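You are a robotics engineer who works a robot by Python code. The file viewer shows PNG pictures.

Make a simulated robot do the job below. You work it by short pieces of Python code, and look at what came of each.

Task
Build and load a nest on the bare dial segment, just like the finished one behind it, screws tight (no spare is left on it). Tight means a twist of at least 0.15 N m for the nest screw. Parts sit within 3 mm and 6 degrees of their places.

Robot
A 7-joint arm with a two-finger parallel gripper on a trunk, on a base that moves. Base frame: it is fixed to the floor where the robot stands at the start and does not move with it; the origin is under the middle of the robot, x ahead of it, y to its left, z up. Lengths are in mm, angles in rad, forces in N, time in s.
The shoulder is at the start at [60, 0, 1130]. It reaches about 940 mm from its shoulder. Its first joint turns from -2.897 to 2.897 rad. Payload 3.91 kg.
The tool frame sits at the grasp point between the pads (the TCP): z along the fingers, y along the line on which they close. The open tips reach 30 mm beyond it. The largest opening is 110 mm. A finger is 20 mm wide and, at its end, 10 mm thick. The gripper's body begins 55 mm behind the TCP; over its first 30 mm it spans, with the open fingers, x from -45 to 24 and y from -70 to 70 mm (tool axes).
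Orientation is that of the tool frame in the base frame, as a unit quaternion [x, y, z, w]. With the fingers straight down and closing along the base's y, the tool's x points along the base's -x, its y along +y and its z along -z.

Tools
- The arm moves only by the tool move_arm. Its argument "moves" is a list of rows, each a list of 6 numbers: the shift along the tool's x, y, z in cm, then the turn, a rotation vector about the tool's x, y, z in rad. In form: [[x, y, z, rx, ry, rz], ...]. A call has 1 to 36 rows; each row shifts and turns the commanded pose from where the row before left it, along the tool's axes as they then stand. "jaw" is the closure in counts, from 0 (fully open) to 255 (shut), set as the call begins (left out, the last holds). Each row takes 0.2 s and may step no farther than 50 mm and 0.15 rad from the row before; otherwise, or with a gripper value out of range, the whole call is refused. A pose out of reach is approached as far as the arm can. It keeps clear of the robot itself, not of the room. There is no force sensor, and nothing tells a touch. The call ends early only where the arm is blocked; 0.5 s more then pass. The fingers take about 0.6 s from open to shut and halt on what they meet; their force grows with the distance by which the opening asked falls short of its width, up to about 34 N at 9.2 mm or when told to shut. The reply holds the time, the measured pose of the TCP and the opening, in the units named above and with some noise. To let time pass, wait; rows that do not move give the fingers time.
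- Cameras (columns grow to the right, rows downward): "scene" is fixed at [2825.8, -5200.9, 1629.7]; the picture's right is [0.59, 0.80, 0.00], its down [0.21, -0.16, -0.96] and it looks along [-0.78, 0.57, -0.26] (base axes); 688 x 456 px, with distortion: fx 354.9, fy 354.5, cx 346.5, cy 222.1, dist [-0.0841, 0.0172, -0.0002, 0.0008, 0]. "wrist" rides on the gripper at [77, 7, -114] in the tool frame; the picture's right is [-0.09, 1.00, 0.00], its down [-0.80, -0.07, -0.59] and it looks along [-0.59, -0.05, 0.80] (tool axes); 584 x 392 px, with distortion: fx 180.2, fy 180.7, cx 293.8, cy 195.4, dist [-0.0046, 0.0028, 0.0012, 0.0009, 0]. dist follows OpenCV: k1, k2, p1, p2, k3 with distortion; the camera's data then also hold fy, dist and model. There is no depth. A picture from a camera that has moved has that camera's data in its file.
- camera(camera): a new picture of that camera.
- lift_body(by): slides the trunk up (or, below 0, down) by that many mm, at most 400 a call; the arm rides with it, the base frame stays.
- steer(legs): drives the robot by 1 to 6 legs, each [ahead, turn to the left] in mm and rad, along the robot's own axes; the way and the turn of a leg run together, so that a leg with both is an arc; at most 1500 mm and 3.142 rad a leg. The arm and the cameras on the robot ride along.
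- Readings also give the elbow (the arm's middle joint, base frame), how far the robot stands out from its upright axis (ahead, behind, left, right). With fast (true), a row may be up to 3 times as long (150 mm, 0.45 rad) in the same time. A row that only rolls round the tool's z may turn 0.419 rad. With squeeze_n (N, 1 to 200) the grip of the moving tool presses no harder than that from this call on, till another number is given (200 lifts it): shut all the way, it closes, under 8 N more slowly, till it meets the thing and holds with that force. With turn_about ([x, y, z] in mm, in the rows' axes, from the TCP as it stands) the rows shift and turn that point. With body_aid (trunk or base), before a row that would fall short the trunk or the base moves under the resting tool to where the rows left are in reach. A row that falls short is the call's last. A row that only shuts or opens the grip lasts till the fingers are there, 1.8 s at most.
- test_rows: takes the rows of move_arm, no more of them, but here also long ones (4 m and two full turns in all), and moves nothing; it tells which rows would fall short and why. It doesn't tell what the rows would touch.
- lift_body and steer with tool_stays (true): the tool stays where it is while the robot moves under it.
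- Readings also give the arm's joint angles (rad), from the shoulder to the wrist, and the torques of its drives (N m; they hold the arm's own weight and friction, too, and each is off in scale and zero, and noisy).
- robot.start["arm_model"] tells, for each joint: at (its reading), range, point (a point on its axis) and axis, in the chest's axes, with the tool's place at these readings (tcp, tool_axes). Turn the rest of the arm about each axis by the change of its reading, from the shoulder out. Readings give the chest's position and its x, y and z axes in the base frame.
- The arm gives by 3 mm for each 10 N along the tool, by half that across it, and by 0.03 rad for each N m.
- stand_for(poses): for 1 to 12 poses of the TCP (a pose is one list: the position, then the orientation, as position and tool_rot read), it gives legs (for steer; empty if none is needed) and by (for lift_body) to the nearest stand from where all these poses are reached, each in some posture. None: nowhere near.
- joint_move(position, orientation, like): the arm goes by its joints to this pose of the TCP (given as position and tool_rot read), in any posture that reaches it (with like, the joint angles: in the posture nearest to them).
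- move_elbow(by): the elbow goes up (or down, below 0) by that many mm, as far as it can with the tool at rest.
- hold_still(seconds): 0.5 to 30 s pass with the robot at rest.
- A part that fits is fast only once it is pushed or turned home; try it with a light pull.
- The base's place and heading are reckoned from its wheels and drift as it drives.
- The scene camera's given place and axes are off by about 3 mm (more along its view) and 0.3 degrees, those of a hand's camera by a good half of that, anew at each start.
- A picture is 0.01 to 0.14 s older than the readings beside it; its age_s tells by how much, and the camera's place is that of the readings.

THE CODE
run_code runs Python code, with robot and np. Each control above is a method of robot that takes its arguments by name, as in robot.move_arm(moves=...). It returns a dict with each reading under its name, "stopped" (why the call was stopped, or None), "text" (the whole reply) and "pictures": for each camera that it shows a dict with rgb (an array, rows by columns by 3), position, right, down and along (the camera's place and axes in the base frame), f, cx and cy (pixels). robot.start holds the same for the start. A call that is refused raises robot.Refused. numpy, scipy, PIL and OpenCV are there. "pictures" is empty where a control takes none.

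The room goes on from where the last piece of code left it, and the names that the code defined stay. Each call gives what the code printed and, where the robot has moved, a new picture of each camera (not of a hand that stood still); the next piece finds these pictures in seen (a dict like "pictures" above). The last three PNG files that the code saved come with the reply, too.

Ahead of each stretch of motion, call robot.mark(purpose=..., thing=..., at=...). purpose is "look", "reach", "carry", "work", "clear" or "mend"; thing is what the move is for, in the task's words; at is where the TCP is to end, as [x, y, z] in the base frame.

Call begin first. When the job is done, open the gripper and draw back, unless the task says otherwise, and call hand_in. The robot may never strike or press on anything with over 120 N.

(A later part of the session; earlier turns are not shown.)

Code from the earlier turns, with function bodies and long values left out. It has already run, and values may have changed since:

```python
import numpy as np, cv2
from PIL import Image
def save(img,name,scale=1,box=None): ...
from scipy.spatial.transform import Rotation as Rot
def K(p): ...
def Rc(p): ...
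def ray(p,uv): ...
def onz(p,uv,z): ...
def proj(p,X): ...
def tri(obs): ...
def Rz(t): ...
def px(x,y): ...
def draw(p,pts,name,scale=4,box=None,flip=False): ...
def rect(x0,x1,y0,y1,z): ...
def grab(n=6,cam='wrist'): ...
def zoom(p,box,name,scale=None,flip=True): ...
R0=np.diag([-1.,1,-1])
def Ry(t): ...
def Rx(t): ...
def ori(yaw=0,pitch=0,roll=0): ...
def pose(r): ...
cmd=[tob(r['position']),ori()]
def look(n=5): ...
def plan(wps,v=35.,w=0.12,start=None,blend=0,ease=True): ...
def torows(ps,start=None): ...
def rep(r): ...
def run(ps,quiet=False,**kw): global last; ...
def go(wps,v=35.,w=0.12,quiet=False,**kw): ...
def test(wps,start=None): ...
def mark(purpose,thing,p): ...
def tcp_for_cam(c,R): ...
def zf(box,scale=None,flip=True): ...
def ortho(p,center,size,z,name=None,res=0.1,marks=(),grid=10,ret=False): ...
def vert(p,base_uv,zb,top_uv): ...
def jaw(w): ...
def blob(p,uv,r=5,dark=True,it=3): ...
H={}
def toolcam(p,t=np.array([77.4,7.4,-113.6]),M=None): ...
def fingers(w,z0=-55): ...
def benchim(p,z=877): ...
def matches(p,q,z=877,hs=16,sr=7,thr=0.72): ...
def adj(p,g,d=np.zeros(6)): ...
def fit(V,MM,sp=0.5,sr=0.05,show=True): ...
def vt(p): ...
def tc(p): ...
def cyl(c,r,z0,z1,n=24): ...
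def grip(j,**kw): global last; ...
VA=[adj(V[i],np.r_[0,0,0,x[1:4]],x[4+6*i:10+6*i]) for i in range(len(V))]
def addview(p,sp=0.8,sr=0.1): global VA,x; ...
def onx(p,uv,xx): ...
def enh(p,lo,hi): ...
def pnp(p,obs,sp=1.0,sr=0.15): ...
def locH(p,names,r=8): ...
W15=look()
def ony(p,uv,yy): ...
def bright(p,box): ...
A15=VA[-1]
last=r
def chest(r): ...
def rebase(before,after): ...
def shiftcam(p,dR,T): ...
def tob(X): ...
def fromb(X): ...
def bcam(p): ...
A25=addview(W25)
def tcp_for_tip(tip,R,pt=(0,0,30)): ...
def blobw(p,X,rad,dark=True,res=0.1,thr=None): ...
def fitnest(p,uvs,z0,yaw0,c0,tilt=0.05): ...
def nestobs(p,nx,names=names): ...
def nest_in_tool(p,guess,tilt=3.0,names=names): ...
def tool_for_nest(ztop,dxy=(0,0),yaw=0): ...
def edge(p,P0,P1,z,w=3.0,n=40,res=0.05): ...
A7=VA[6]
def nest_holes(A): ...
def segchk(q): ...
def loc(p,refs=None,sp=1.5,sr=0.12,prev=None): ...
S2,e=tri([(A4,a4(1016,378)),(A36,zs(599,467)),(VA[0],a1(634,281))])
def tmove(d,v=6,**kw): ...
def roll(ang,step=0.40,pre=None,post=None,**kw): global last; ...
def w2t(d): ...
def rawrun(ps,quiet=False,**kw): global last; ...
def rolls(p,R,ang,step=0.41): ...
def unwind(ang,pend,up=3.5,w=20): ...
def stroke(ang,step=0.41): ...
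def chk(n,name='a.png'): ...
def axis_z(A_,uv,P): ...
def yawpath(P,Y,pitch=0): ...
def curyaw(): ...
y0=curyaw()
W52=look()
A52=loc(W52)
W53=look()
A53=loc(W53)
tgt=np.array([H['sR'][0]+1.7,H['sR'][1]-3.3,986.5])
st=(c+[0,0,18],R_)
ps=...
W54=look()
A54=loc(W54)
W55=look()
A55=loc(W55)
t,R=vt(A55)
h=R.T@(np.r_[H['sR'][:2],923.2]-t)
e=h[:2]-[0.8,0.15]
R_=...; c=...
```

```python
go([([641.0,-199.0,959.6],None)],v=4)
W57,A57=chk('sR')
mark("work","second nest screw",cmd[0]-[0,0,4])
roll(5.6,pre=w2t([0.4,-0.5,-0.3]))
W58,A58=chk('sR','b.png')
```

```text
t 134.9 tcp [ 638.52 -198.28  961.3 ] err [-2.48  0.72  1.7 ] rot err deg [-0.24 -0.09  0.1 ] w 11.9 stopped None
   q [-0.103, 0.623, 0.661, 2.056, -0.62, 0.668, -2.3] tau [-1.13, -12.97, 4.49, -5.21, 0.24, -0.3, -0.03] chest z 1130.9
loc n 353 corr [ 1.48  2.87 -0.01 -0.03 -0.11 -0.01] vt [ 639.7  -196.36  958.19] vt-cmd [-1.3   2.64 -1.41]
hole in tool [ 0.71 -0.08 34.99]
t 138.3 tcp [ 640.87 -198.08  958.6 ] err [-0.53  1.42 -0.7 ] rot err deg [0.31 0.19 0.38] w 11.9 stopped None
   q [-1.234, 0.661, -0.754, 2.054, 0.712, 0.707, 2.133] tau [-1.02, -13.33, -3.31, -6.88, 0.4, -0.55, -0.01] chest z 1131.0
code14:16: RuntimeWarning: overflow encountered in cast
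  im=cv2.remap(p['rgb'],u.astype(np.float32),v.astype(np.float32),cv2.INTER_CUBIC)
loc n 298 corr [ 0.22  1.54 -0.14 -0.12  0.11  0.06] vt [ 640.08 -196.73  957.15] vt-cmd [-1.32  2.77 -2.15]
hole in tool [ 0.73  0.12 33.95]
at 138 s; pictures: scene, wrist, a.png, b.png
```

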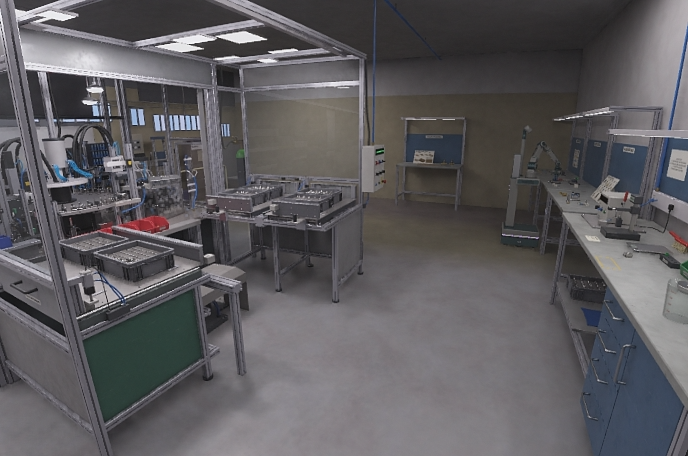

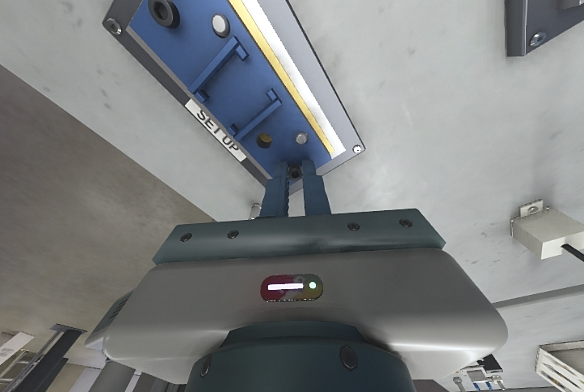

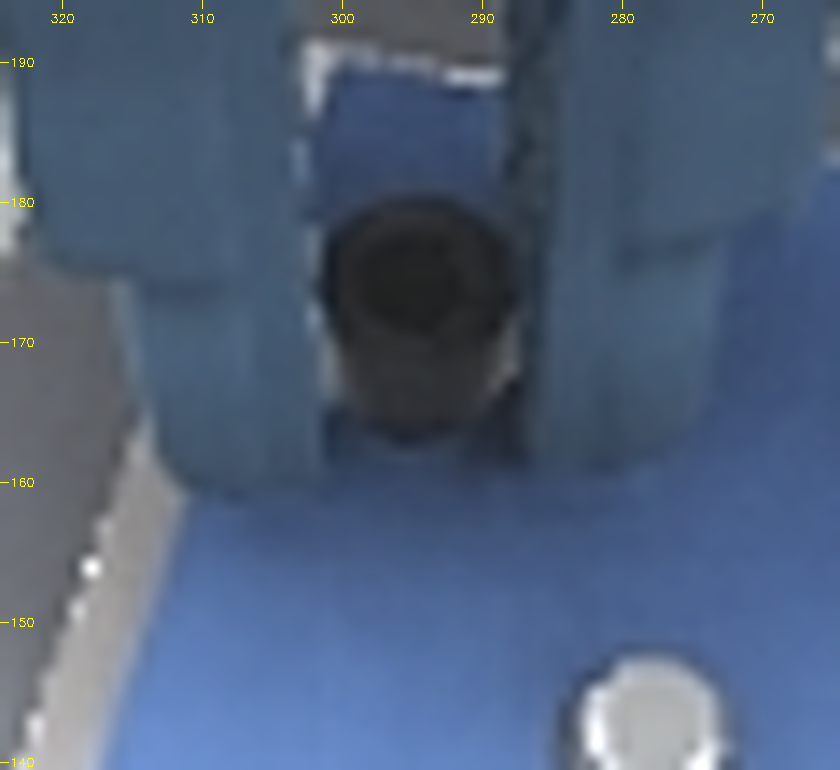

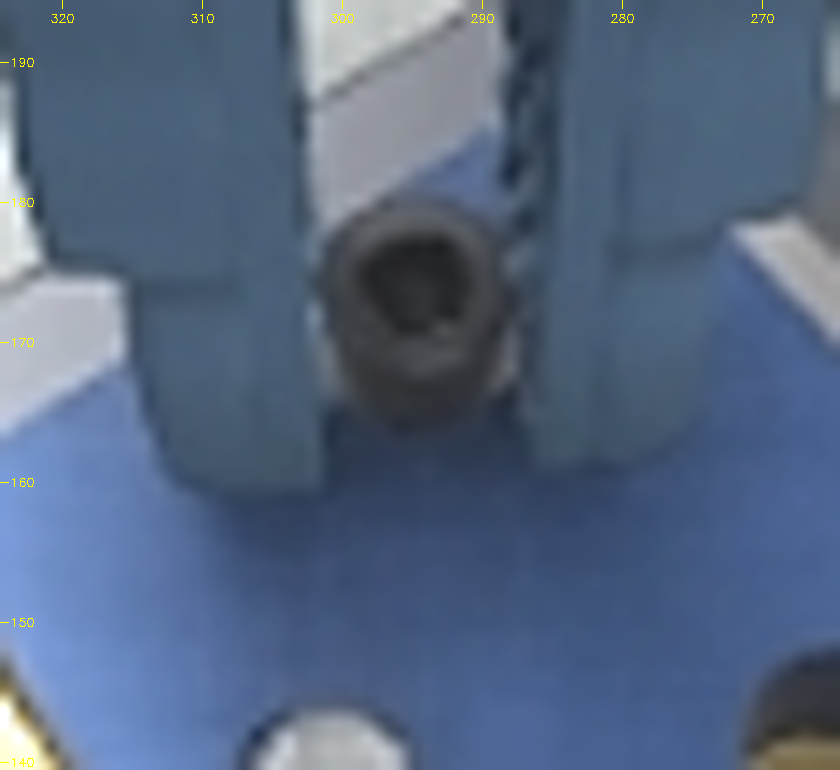

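```python
for k,z in enumerate((960.2,959.4,959.0)):
    unwind(5.6,[641.6,-199.3,z])
    W_=look(3);A_=loc(W_);t,R=vt(A_);h=R.T@(np.r_[H['sR'][:2],923.2]-t);print('hole in tool',h)
    if np.abs(h[:2]).max()>1.8 or h[2]<31.5: print('off centre, stop');break
    stroke(5.6)
    W59,A59=chk('sR')
    if abs(last['joint torques'][6])>0.15: break
```

```text
t 142.4 tcp [ 639.7  -199.23  959.4 ] err [-1.9   0.07 -0.8 ] rot err deg [0.13 0.1  0.2 ] w 19.5 stopped None
   q [-0.119, 0.618, 0.637, 2.053, -0.592, 0.658, -2.332] tau [-1.23, -14.42, 3.86, -5.97, 0.15, -0.06, -0.01] chest z 1130.5
loc n 335 corr [ 1.48  1.5  -0.5  -0.09 -0.02  0.02] vt [ 641.07 -196.08  956.92] vt-cmd [-0.53  3.22 -3.28]
hole in tool [-0.58 -0.09 33.72]
t 146.5 tcp [ 639.28 -198.39  959.2 ] err [-2.32  0.91 -1.  ] rot err deg [ 0.    0.   -0.26] w 11.9 stopped None
   q [-1.239, 0.667, -0.757, 2.053, 0.716, 0.705, 2.143] tau [-0.57, -14.13, -3.78, -5.46, -0.36, -0.24, -0.03] chest z 1131.2
loc n 291 corr [ 0.69  1.99 -0.03 -0.08 -0.    0.09] vt [ 640.54 -195.67  956.13] vt-cmd [-1.06  3.63 -4.07]
hole in tool [-0.37  0.14 32.93]
t 150.8 tcp [ 640.35 -198.93  958.4 ] err [-1.25  0.37 -1.  ] rot err deg [-0.02 -0.23  0.1 ] w 19.5 stopped None
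   q [-0.136, 0.616, 0.618, 2.054, -0.592, 0.648, -2.327] tau [-0.26, -14.74, 3.82, -5.39, 0.18, -0.08, 0.0] chest z 1130.9
loc n 346 corr [ 0.86  2.12  0.46 -0.04 -0.04  0.07] vt [ 640.98 -196.26  955.97] vt-cmd [-0.62  3.04 -3.43]
hole in tool [-0.6  -0.41 32.76]
t 154.5 tcp [ 640.07 -197.47  956.9 ] err [-1.53  1.83 -2.5 ] rot err deg [ 0.03 -0.11 -0.51] w 12.1 stopped None
   q [-1.253, 0.674, -0.777, 2.059, 0.744, 0.705, 2.122] tau [0.09, -14.21, -4.59, -5.9, -0.54, 0.05, 0.03] chest z 1129.9
loc n 311 corr [ 1.32  1.79  0.94 -0.08  0.04  0.02] vt [ 640.18 -196.11  954.86] vt-cmd [-1.42  3.19 -4.54]
hole in tool [ 0.01  0.2  31.66]
t 158.5 tcp [ 639.14 -196.9   957.7 ] err [-2.46  2.4  -1.3 ] rot err deg [-0.35 -0.08  0.35] w 20.2 stopped None
   q [-0.141, 0.613, 0.613, 2.054, -0.581, 0.654, -2.337] tau [-1.41, -14.63, 3.71, -6.09, 0.2, -0.02, 0.01] chest z 1129.8
loc n 304 corr [ 1.62  1.73  0.71 -0.1  -0.08  0.07] vt [ 640.3  -196.2   955.88] vt-cmd [-1.3   3.1  -3.12]
hole in tool [ 0.18 -0.23 32.68]
t 162.4 tcp [ 639.57 -198.68  956.9 ] err [-2.03  0.62 -2.1 ] rot err deg [ 0.   0.  -0.1] w 11.7 stopped None
   q [-1.264, 0.679, -0.789, 2.058, 0.747, 0.714, 2.114] tau [-1.6, -15.11, -3.92, -7.69, 0.28, -0.11, 0.0] chest z 1129.6
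loc n 297 corr [ 0.73  3.02  0.27 -0.03 -0.06 -0.05] vt [ 639.82 -196.71  954.99] vt-cmd [-1.78  2.59 -4.01]
hole in tool [ 0.79  0.16 31.79]
at 162 s; pictures: scene, wrist, a.png
```

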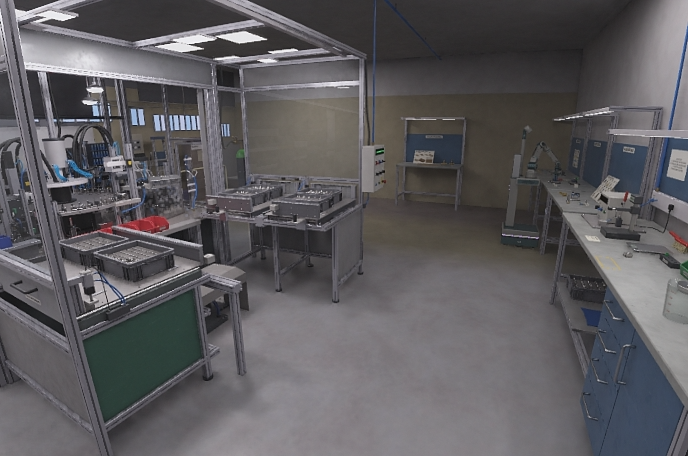

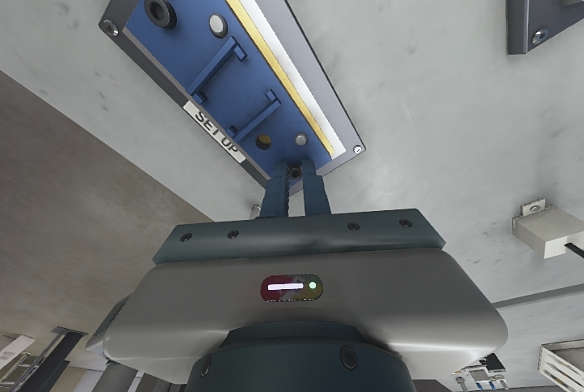

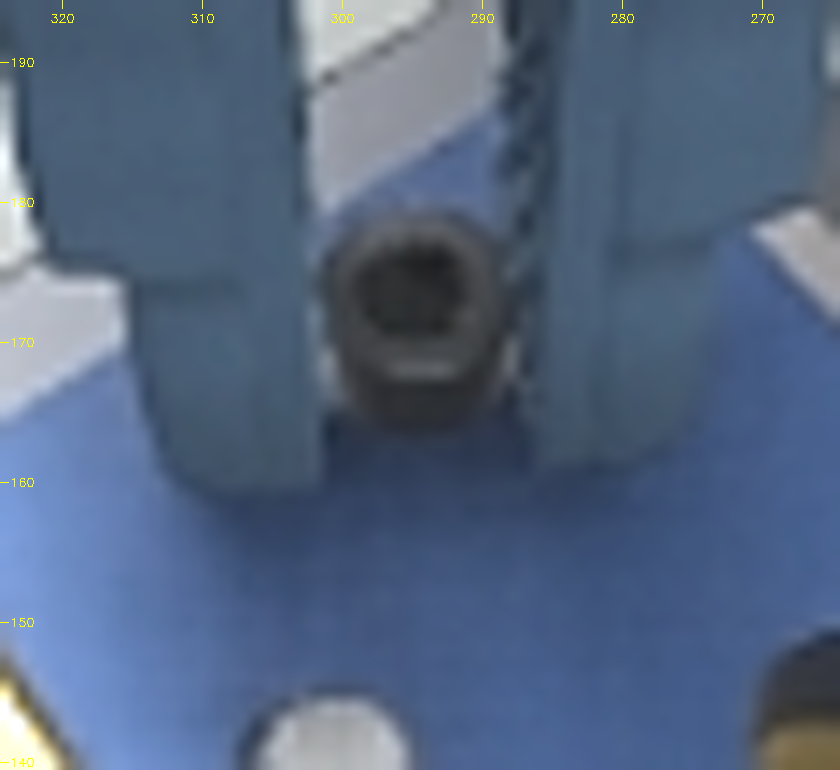

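```python
def hexfit(A_,c,z,r0=2.2,r1=4.9):
    """fit a hexagon to the socket's edge in the top view; returns corner angle (deg, mod 60), centre, across flats"""
    res=0.05;im,A,L=ortho(A_,c,16,z,res=res,ret=True);g_=im.astype(np.float32).mean(2)
    gy,gx=np.gradient(cv2.GaussianBlur(g_,(0,0),3));ga,gl=-gy/res,-gx/res
    from scipy.ndimage import map_coordinates as mc
    def score(v):
        th,ca,cl,ap=v;k=np.arange(6)*np.pi/3+th+np.pi/6;s_=np.linspace(-.85,.85,9)*ap*np.tan(np.pi/6)
        na,nl=np.cos(k)[:,None],np.sin(k)[:,None];pa=ca+ap*na-s_*nl;pl=cl+ap*nl+s_*na
        ij=[(A[0]-pa)/res,(L[0]-pl)/res];G=mc(ga,ij,order=1)*na+mc(gl,ij,order=1)*nl
        return -np.mean(np.sign(G)*np.sqrt(abs(G)+1))
    from scipy.optimize import minimize
    best=[]
    for th in np.radians(np.arange(0,60,5)):
        m=minimize(lambda v:score([th,*v]),[c[0],c[1],3.3],method='Nelder-Mead',options=dict(initial_simplex=np.array([c[0],c[1],3.3])+np.vstack([np.zeros(3),np.eye(3)*.4]),xatol=.02,fatol=1e-3));best.append((m.fun,np.degrees(th),*m.x))
    best=np.array(best);zc=np.sum(-best[:,0]*np.exp(6j*np.radians(best[:,1])));b=best[best[:,0].argmin()]
    return np.degrees(np.angle(zc))/6%60,b[2:4],2*b[4],abs(zc)/abs(best[:,0].sum())
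def hexshow(lst,c,z,name):
    ims=[]
    for A_ in lst:
        th,cc,af,q=hexfit(A_,c,z);print('angle',round(th,1),cc,'AF',round(af,2),'q',round(q,3))
        im,A,L=ortho(A_,c,18,z,res=0.06,ret=True);lo,hi=np.percentile(im[90:210,90:210],[1,99]);im=np.clip((im-lo)*220./(hi-lo),0,255).astype(np.uint8);im2=im.copy()
        k=np.radians(th+60*np.arange(6));r_=af/2/np.cos(np.pi/6)
        cv2.polylines(im2,[np.c_[(L[0]-cc[1]-r_*np.sin(k))/.06,(A[0]-cc[0]-r_*np.cos(k))/.06].round().astype(np.int32)],True,(255,0,0),1)
        ims.append(np.vstack([im,im2]))
    Image.fromarray(np.hstack(ims)).save(name)
hexshow([A58,A59,A57,A54],H['sL'][:2],931.4,'a.png')
hexshow([A59],H['sR'][:2],931.9,'b.png')
hexshow([VA[2]],(890.9,-69.6),931,'c.png')
```

```text
angle 13.9 [640.69 -69.35] AF 7.13 q 0.089
angle 39.3 [640.49 -69.3 ] AF 7.08 q 0.019
angle 16.1 [640.73 -69.43] AF 6.19 q 0.028
angle 16.0 [640.58 -69.49] AF 6.22 q 0.023
angle 21.0 [ 640.32 -196.69] AF 6.68 q 0.012
angle 5.3 [889.37 -69.26] AF 7.14 q 0.144
at 162 s; pictures: a.png, b.png, c.png
```

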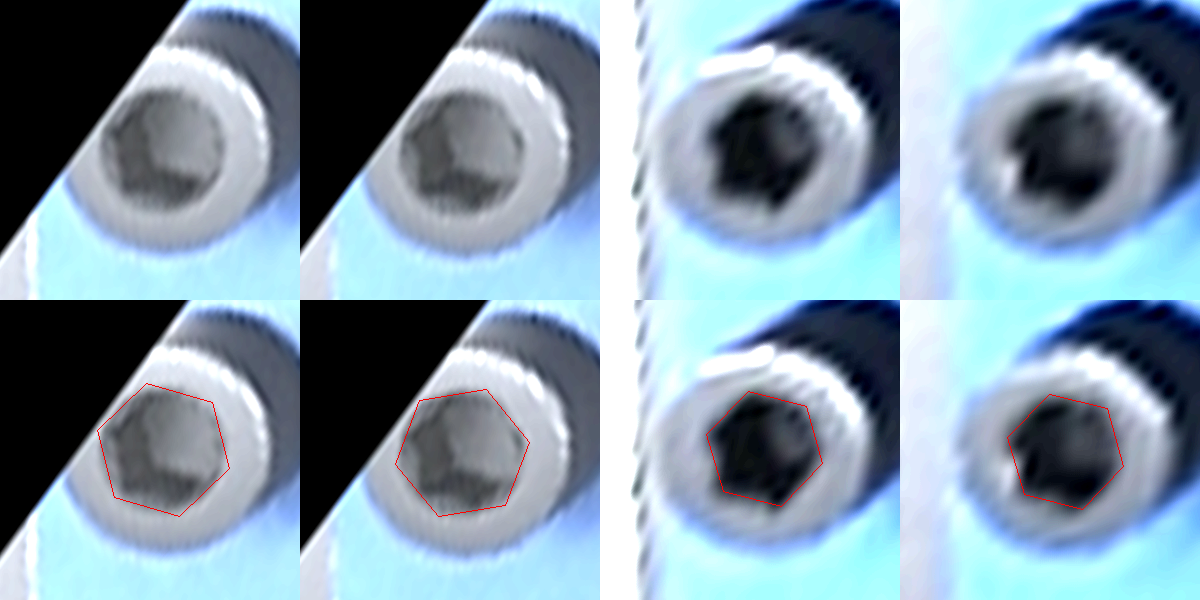

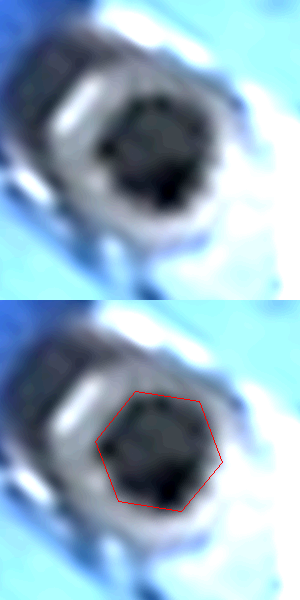

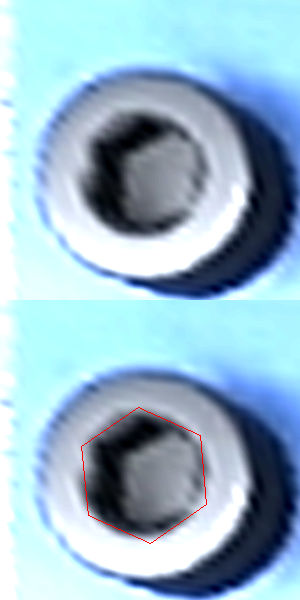

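```python
c=cmd[0].copy();R_=cmd[1].copy();y0=curyaw()
mark("clear","second nest screw",c+[0,0,22])
rawrun([(c,R_),(c+[0,0,8],R_),(c+[0,0,22],R_)],jaw=jaw(26),quiet=True)
W60=look()
tgt=np.array([854.5,-496.0,1069.])
mark("reach","hex key",[854,-492.5,1025])
go(yawpath([cmd[0],c+[25,-35,75],tgt+[-45,50,18],tgt],[y0,y0+22,-14,0]),v=40,w=0.145,jaw=jaw(100))
W61=look();A61=addview(W61);A60=loc(W60)
hexshow([A60],H['sR'][:2],931.9,'b.png')
ortho(A61,(854,-492),(70,130),1011.3,'a.png',res=0.1,grid=5)
zk=zoom(W61,(215,100,375,215),'c.png')
```

```text
t 168.2 tcp [ 851.41 -494.26 1066.4 ] err [-3.09  1.74 -2.6 ] rot err deg [ 0.19 -0.17 -0.04] w 99.9 stopped None
   q [-0.229, 0.648, -0.435, 1.501, 0.302, 1.058, -0.281] tau [-1.27, -17.41, -2.1, -8.99, 0.0, 0.03, -0.01] chest z 1130.0
matches 335 z 877.4712753449838 corr [ 0.22  2.07  0.73 -0.07  0.03  0.05] vt [ 852.74 -490.81 1065.09] raw [ 852.68 -492.97 1064.47] read [ 851.41 -494.26 1066.4 ] cmd [ 854.5 -496.  1069. ]
loc n 383 corr [ 1.59  2.57 -0.08 -0.05  0.    0.02] vt [ 639.02 -197.47  977.41] vt-cmd [-2.58  1.83 -3.59]
angle 29.7 [ 640.26 -196.53] AF 6.76 q 0.002
at 168 s; pictures: scene, wrist, b.png, a.png, c.png
```

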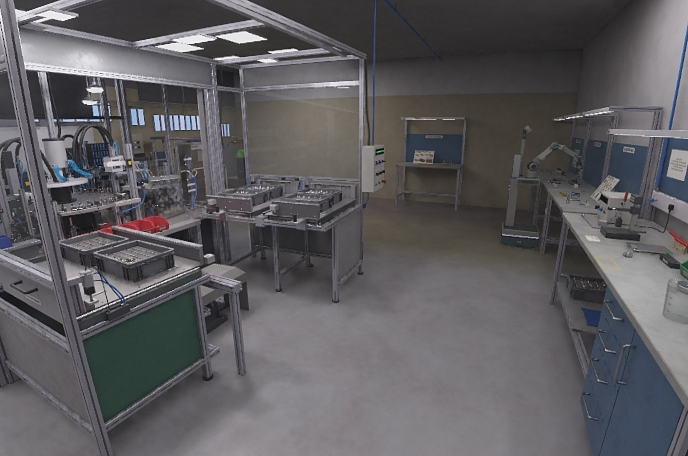

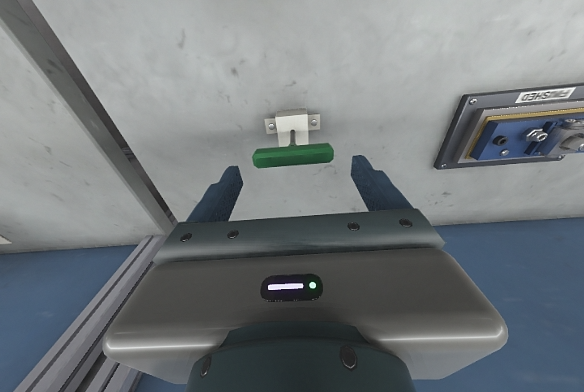

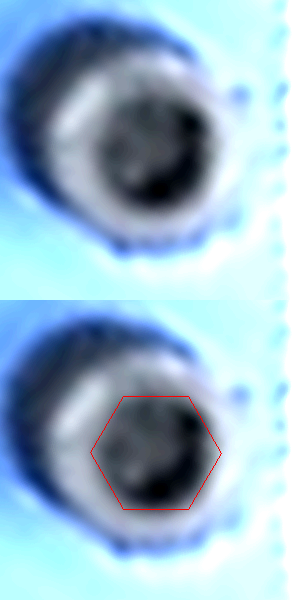

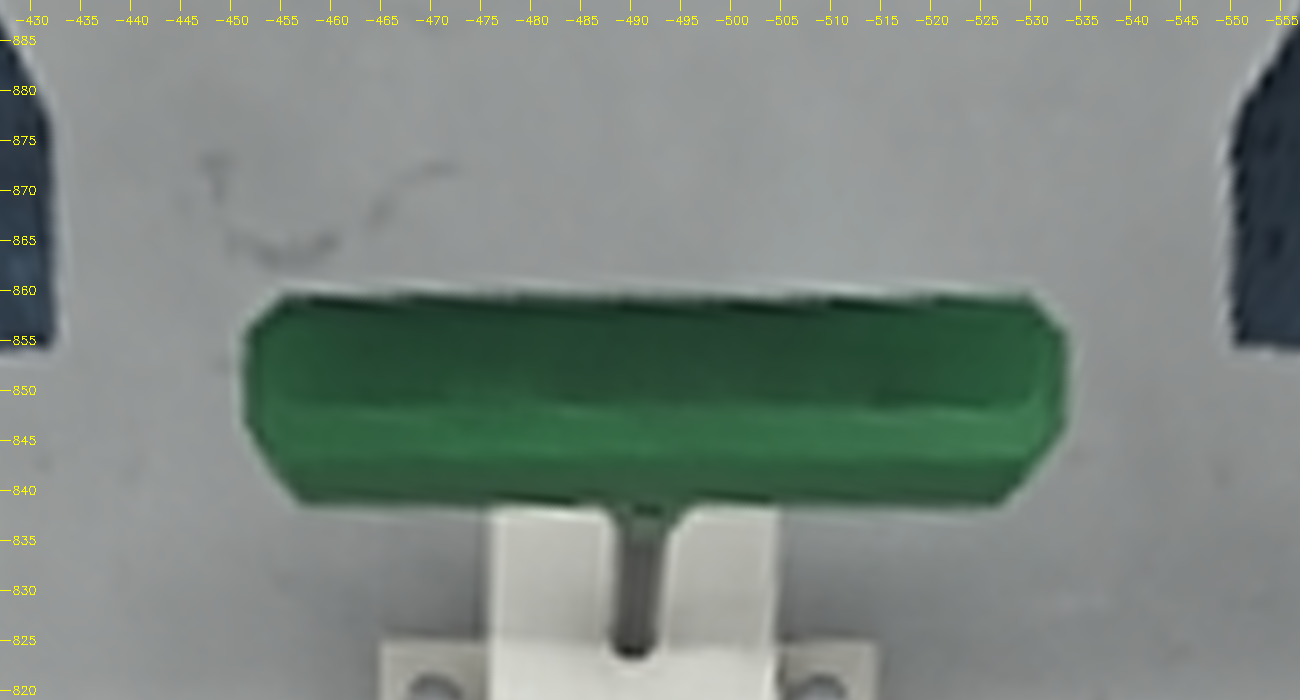

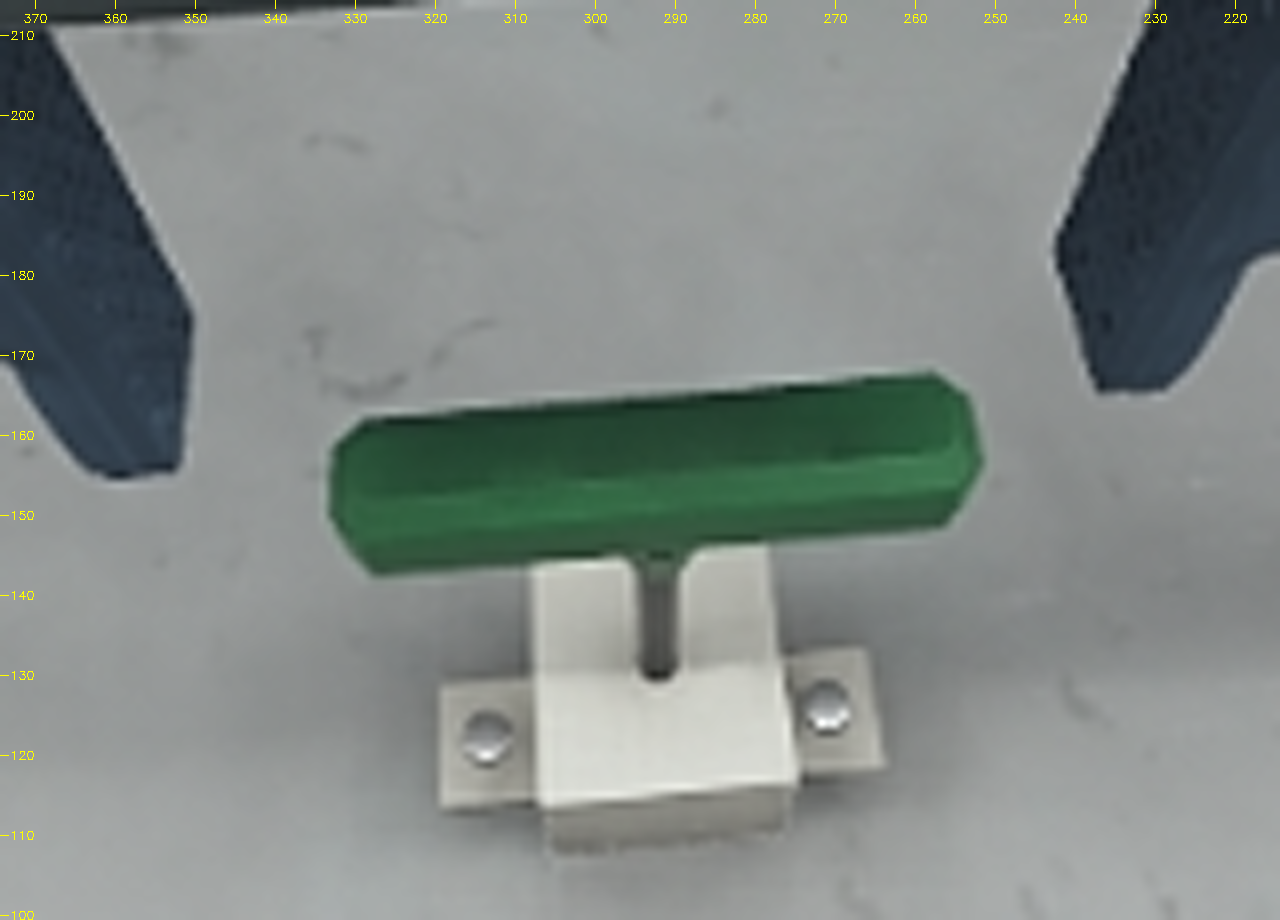

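```python
t,R=vt(A61)
tgt=cmd[0]+(np.array([853.9,-492.5,1019.0])-t)
go([(tgt+[0,0,20],None),(tgt,None)],v=20)
W62=look();A62=loc(W62);print(np.degrees(Rot.from_matrix(vt(A62)[1]@R0.T).as_rotvec()))
oa=ortho(A62,(854,-492),(70,130),1011.3,'a.png',res=0.1,grid=5)
zk2=zoom(W62,(215,110,375,215),'c.png')
```

```text
t 169.4 tcp [ 852.89 -495.87 1021.6 ] err [-2.77  1.81 -1.31] rot err deg [ 0.19 -0.17 -0.04] w 99.9 stopped None
   q [-0.208, 0.709, -0.408, 1.534, 0.326, 0.965, -0.302] tau [-1.01, -18.05, -2.01, -8.67, 0.08, 0.17, -0.02] chest z 1130.0
loc n 482 corr [-0.66  1.26  0.6  -0.17 -0.01  0.15] vt [ 854.54 -493.14 1019.1 ] vt-cmd [-1.12  4.55 -3.82]
[ 0.37 -0.1  -0.04]
at 169 s; pictures: scene, wrist, a.png, c.png
```

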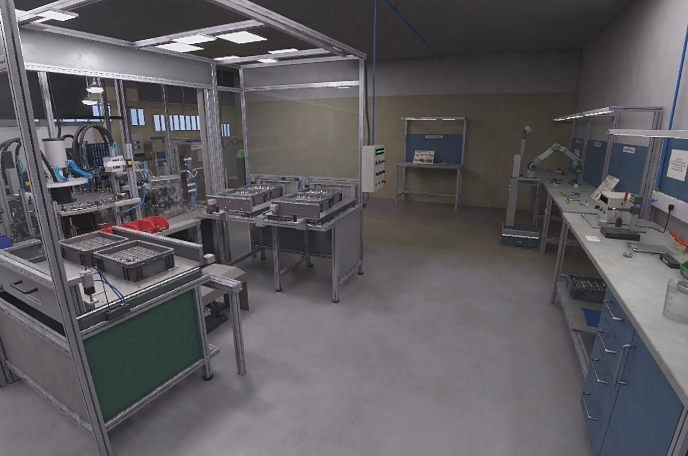

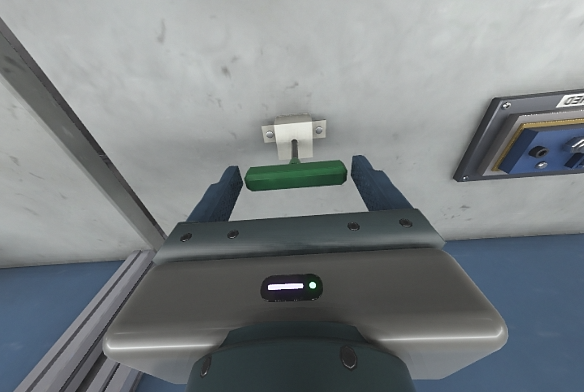

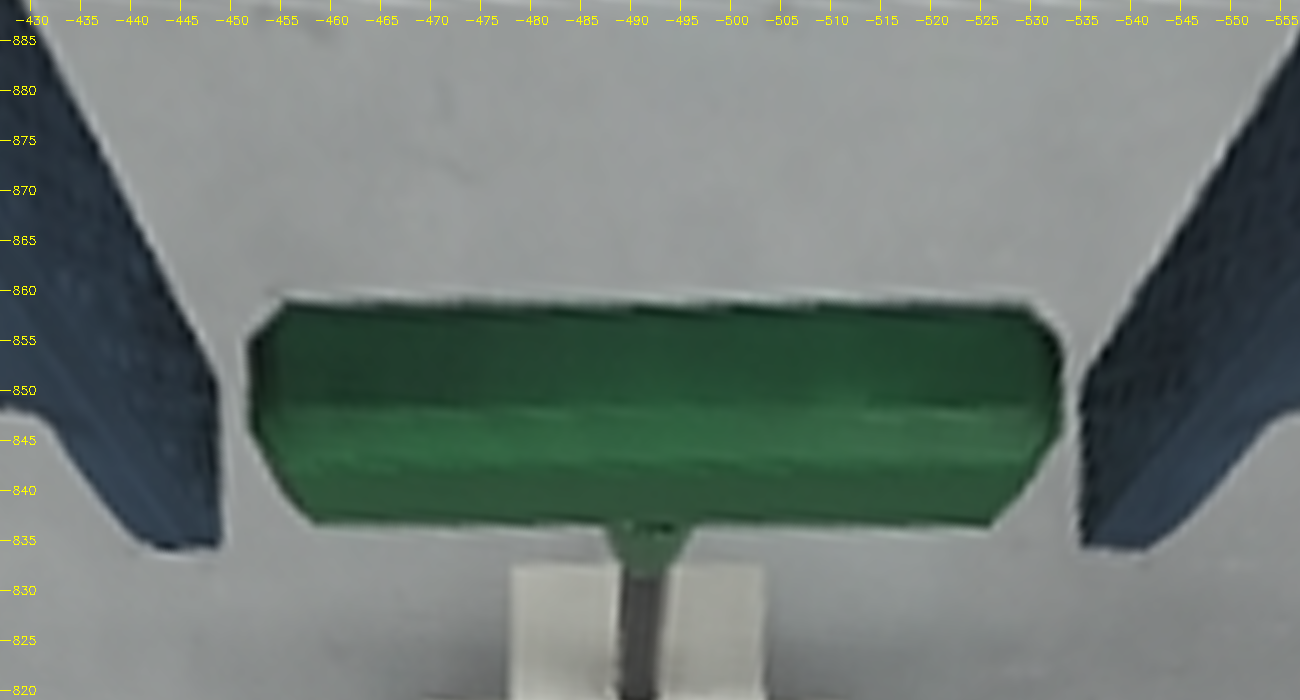

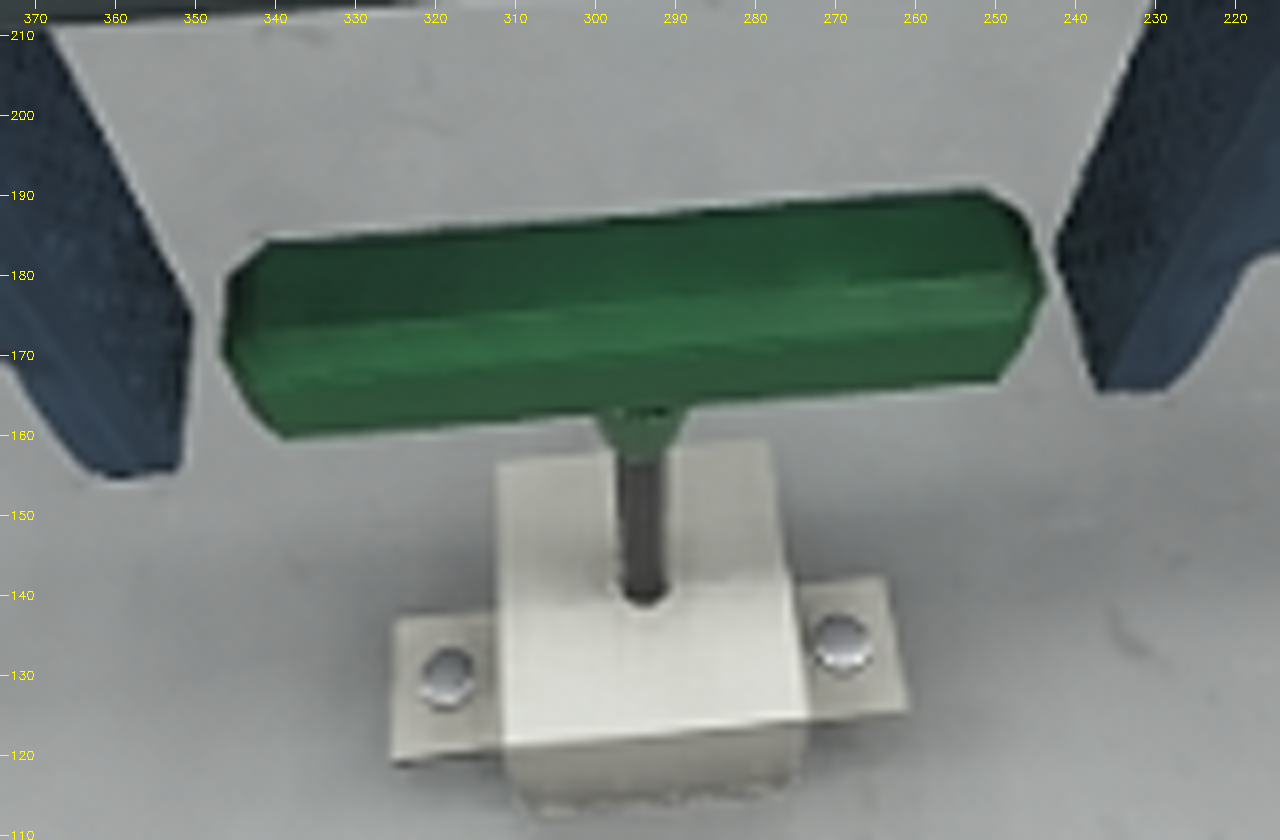

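```python
go([(cmd[0]+[-0.5,0.5,0],None)],quiet=True)
grip(255)
W63=look();A63=loc(W63)
keycmd=(cmd[0].copy(),cmd[1].copy())
c=cmd[0].copy()
mark("carry","hex key",[641.5,-199.5,1070])
run([(c+[0.2,0,z],cmd[1]) for z in (3,9,18,28,38,47,55)])
W64=look(10);A64=loc(W64)
zoom(W63,(255,110,335,195),'a.png');zk3=zoom(W64,(255,110,335,195),'b.png')
```

```text
t 171.0 tcp [ 853.42 -495.96 1020.7 ] err [-1.74  1.22 -2.21] rot err deg [ 0.08 -0.14 -0.04] w 82.8 stopped None
   q [-0.211, 0.707, -0.408, 1.538, 0.325, 0.963, -0.3] tau [-1.36, -17.46, -1.83, -8.31, 0.11, 0.05, 0.01] chest z 1130.0
loc n 495 corr [-0.93  0.62  1.33  0.04  0.04  0.09] vt [ 853.73 -493.11 1018.98] vt-cmd [-1.43  4.08 -3.94]
t 173.0 tcp [ 851.84 -494.53 1076.5 ] err [-3.52  2.66 -1.41] rot err deg [ 0.08 -0.14 -0.04] w 82.8 stopped None
   q [-0.239, 0.642, -0.457, 1.487, 0.309, 1.082, -0.288] tau [-0.85, -17.77, -1.92, -8.78, 0.13, 0.05, -0.06] chest z 1130.8
loc n 664 corr [-1.04  0.58  0.62  0.    0.11  0.05] vt [ 853.53 -492.46 1075.04] vt-cmd [-1.83  4.72 -2.88]
at 173 s; pictures: scene, wrist, a.png, b.png
```

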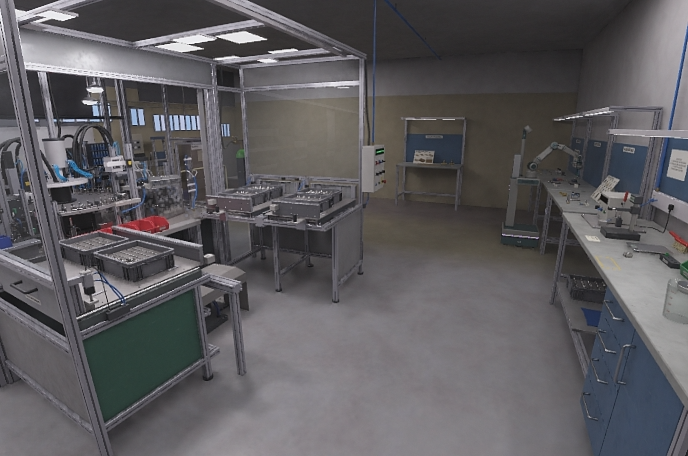

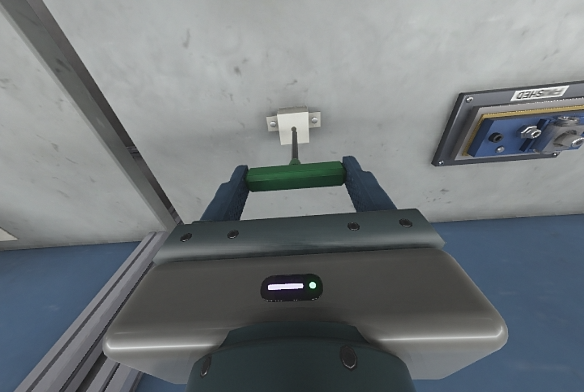

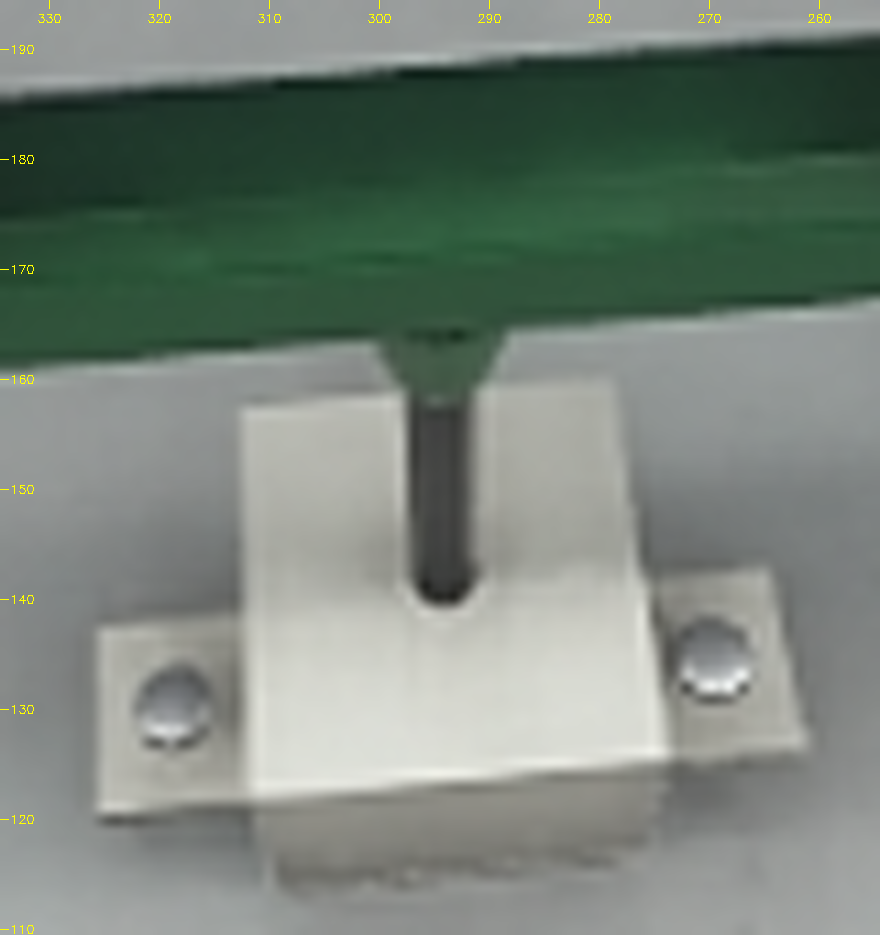

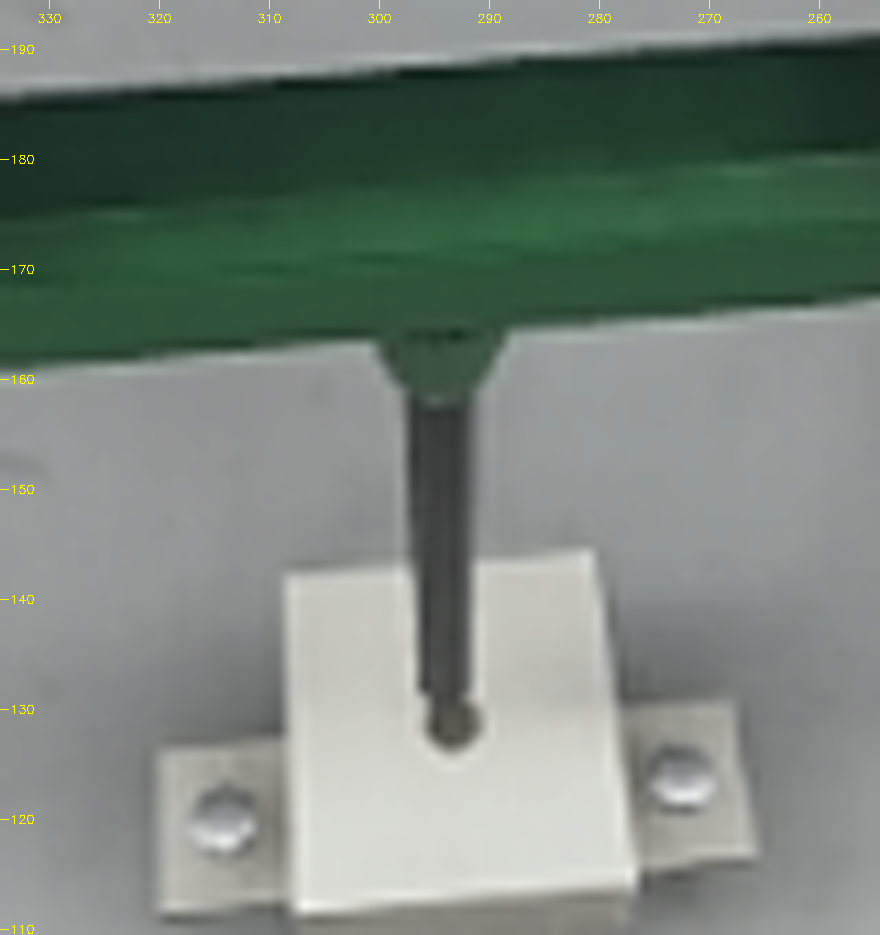

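```python
def shaft(A_,c,zs,w=6.5):
    d=np.array(c[:2])-A_['position'][:2];d/=np.linalg.norm(d);nn=np.array([-d[1],d[0]]);s_=np.arange(-w,w+.01,.05);out=[]
    for z in zs:
        uv=proj(A_,np.c_[np.array(c[:2])+s_[:,None]*nn,np.full(len(s_),z)]).astype(np.float32)
        g_=cv2.remap(A_['rgb'].astype(np.float32).mean(2),uv[None,:,0],uv[None,:,1],cv2.INTER_LINEAR)[0]
        bg=np.interp(s_,[-w+.5,w-.5],[g_[:20].mean(),g_[-20:].mean()]);fg=np.median(g_[abs(s_-s_[np.argmin(cv2.blur(g_[None],(60,1))[0])])<1.5])
        f=np.clip((bg-g_)/(bg-fg),0,1);out.append((f.sum()*.05,(f*s_).sum()/f.sum()))
    out=np.array(out);return np.degrees(np.arctan2(nn[1],nn[0]))%60,out[:,0].mean(),out[:,0].std(),out[:,1].mean()
for nm,A_,zs in [('64',A64,np.arange(990,1020,1.)),('62',A62,np.arange(935,965,1.)),('25',A25,np.arange(945,965,1.)),('2',VA[1],np.arange(945,965,1.)),('15',A15,np.arange(935,960,1.)),('7',A7,np.arange(935,960,1.))]:
    print(nm,np.round(shaft(A_,(853.7,-492.6),zs),2))
T=tc(W64)
for z in (60,80,100,115,128): print(z,np.round(shaft(T,(0,0),np.arange(z-4,z+4,.5)),2))
print(onx(T,zk3(445,704),3.3))
KHa=blobw(A64,[854,-492.5,921.3],3.8);print(KHa)
zoom(enh(W64,30,130),(280,120,308,165),'a.png',22)
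zoom(enh(W15,10,120),(70,285,115,335),'b.png',20)
```

```text
64 [25.98  6.39  0.11  0.42]
62 [26.48  6.4   0.11 -0.25]
25 [34.46  6.12  0.11  0.31]
2 [22.04  6.37  0.08 -1.13]
15 [39.58  6.41  0.15  0.61]
7 [33.06  6.53  0.13  0.05]
60 [34.38  6.37  0.17  0.09]
80 [34.38  6.35  0.02  0.12]
100 [34.38  6.3   0.02  0.19]
115 [34.38  6.21  0.02  0.34]
128 [34.38  6.32  0.02  0.36]
[  3.3   -0.23 138.64]
(array([ 854.38, -492.76,  921.3 ]), np.float64(4.307651889990558))
at 173 s; pictures: a.png, b.png
```

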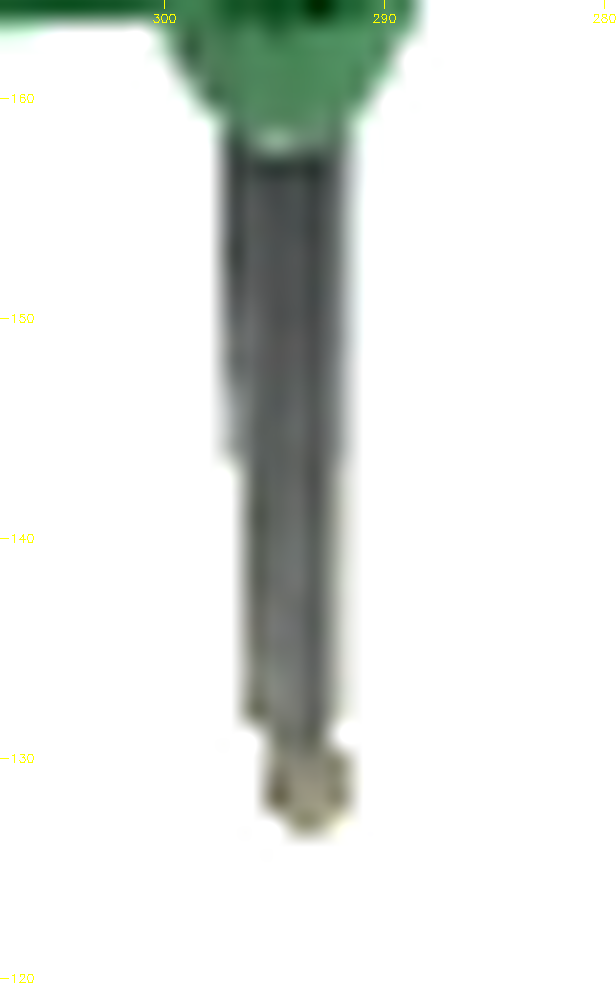

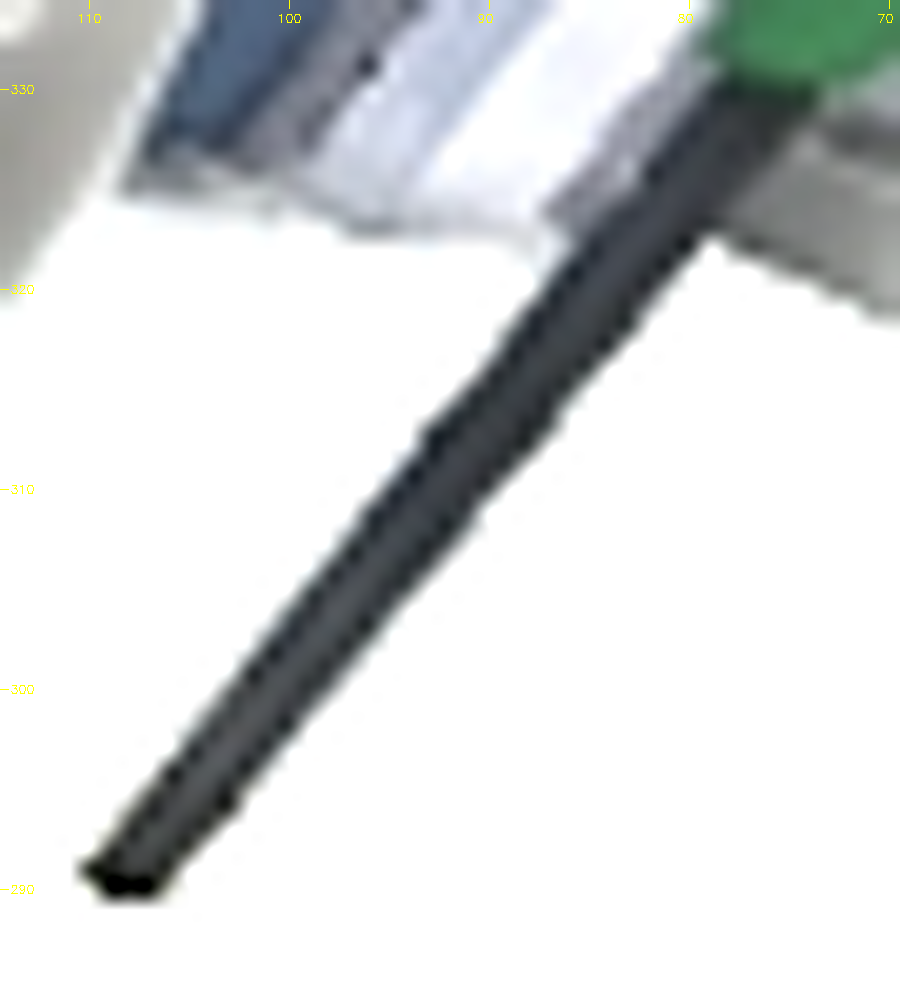

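```python
KT=np.array([0.1,-0.35,138.5]);SK={'sR':np.array([640.35,-196.35,931.9]),'sL':np.array([640.55,-69.0,931.3])}
c=cmd[0].copy()
tgt=np.array([641.6,-199.4,1080.0])
ps=plan(yawpath([c,c+[-15,20,22],tgt+[14,-20,20],tgt],[0,12,163,170]),v=35,w=0.145);print(len(ps))
run(ps)
def keyview(n,name='a.png'):
    W_=look(8);A_=loc(W_);t,R=vt(A_);h=R.T@(SK[n]-t);print('socket in tool',h,'minus tip',h-KT,'tilt',np.degrees(Rot.from_matrix(R@cmd[1].T).as_rotvec()),'yaw',curyaw())
    box=(278,116,310,150)
    im=[]
    for pts in ([],cyl(SK[n],6.5,SK[n][2],SK[n][2])+[t+R@q.T.T if False else (t+(R@np.array(q).T).T) for q in cyl(KT,3.2,KT[2],KT[2])]):
        draw(enh(A_,10,170),pts,'tmp.png',20,box,flip=True);im.append(np.array(Image.open('tmp.png')))
    import os;os.remove('tmp.png')
    Image.fromarray(np.hstack(im)).save(name);return W_,A_
W65,A65=keyview('sR')
```

```text
22
t 178.1 tcp [ 640.61 -196.98 1077.1 ] err [-0.99  2.42 -2.9 ] rot err deg [-0.04 -0.11 -0.27] w 82.8 stopped None
   q [-0.435, 0.314, 0.239, 1.967, -0.099, 0.869, -2.241] tau [-0.88, -13.18, 1.39, -9.25, 0.03, 0.11, -0.01] chest z 1130.9
loc n 855 corr [ 2.06  0.73 -1.26 -0.11 -0.08  0.05] vt [ 640.16 -195.03 1075.25] vt-cmd [-1.44  4.37 -4.75]
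socket in tool [ -0.06   0.8  143.36] minus tip [-0.16  1.15  4.86] tilt [-0.22 -0.16 -0.23] yaw 169.99999999999997
at 178 s; pictures: scene, wrist, a.png
```

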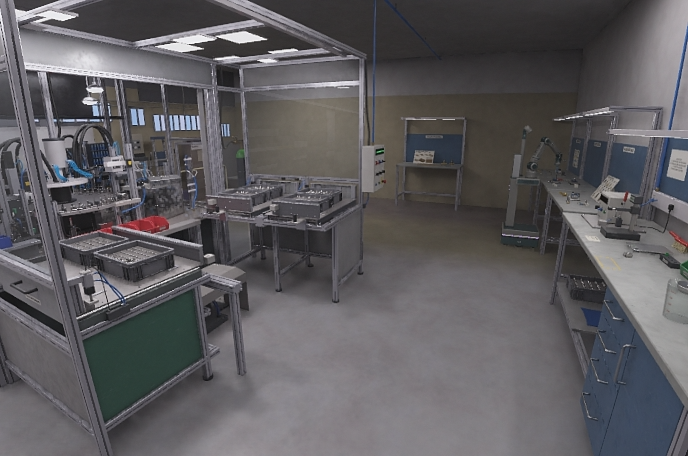

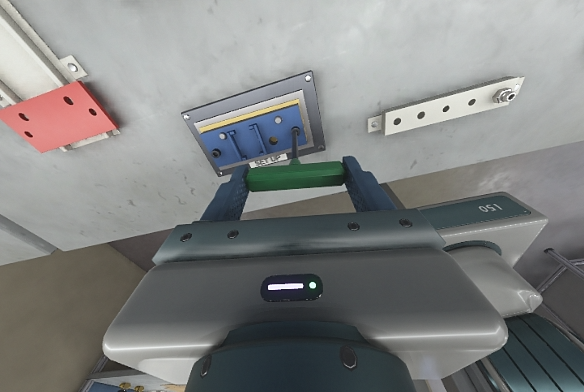

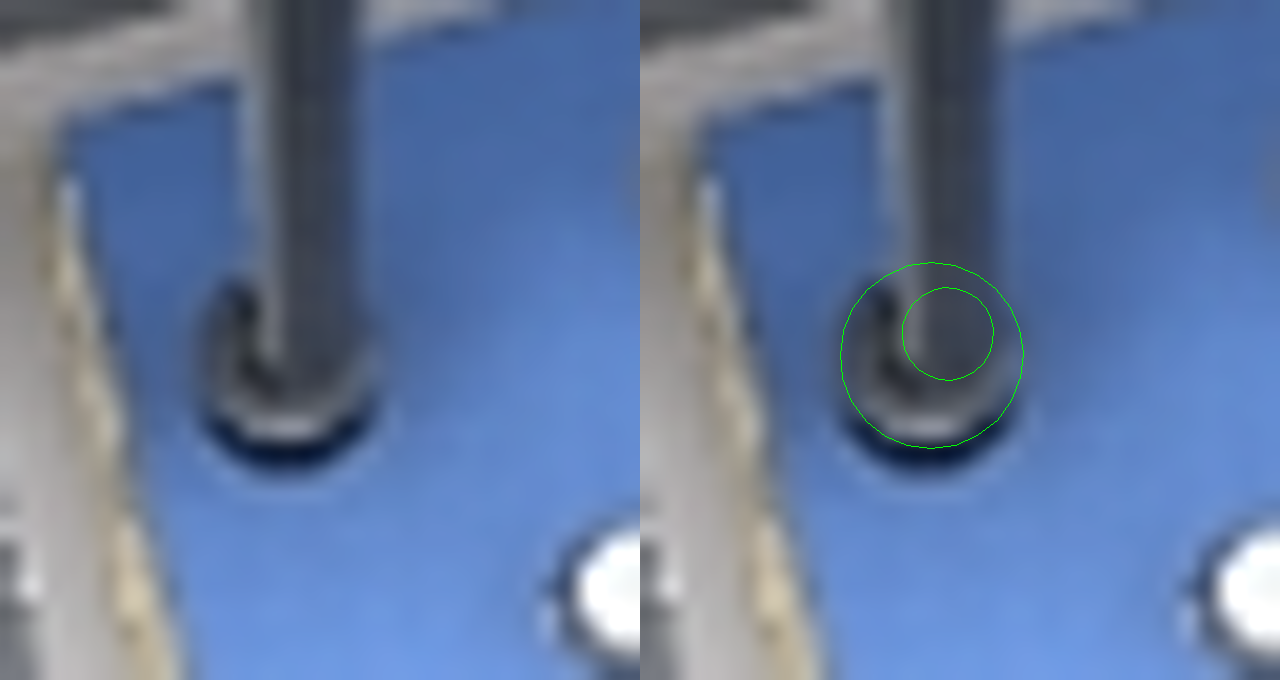

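```python
mark("work","second nest screw",cmd[0]-[0,0,9])
tmove([-0.1,1.2,3.3])
W66,A66=keyview('sR')
```

```text
t 178.6 tcp [ 640.05 -198.28 1074.6 ] err [-1.24  2.29 -2.1 ] rot err deg [-0.15 -0.07 -0.27] w 82.8 stopped None
   q [-0.435, 0.316, 0.239, 1.974, -0.099, 0.862, -2.241] tau [-0.76, -13.0, 0.99, -8.27, -0.04, 0.03, 0.0] chest z 1130.9
loc n 939 corr [ 0.29  1.24 -0.16 -0.06 -0.17  0.02] vt [ 639.84 -196.39 1072.74] vt-cmd [-1.46  4.18 -3.96]
socket in tool [ -0.    -0.58 140.84] minus tip [-0.1  -0.23  2.34] tilt [-0.22 -0.17 -0.27] yaw 169.99999999999997
at 179 s; pictures: scene, wrist, a.png
```

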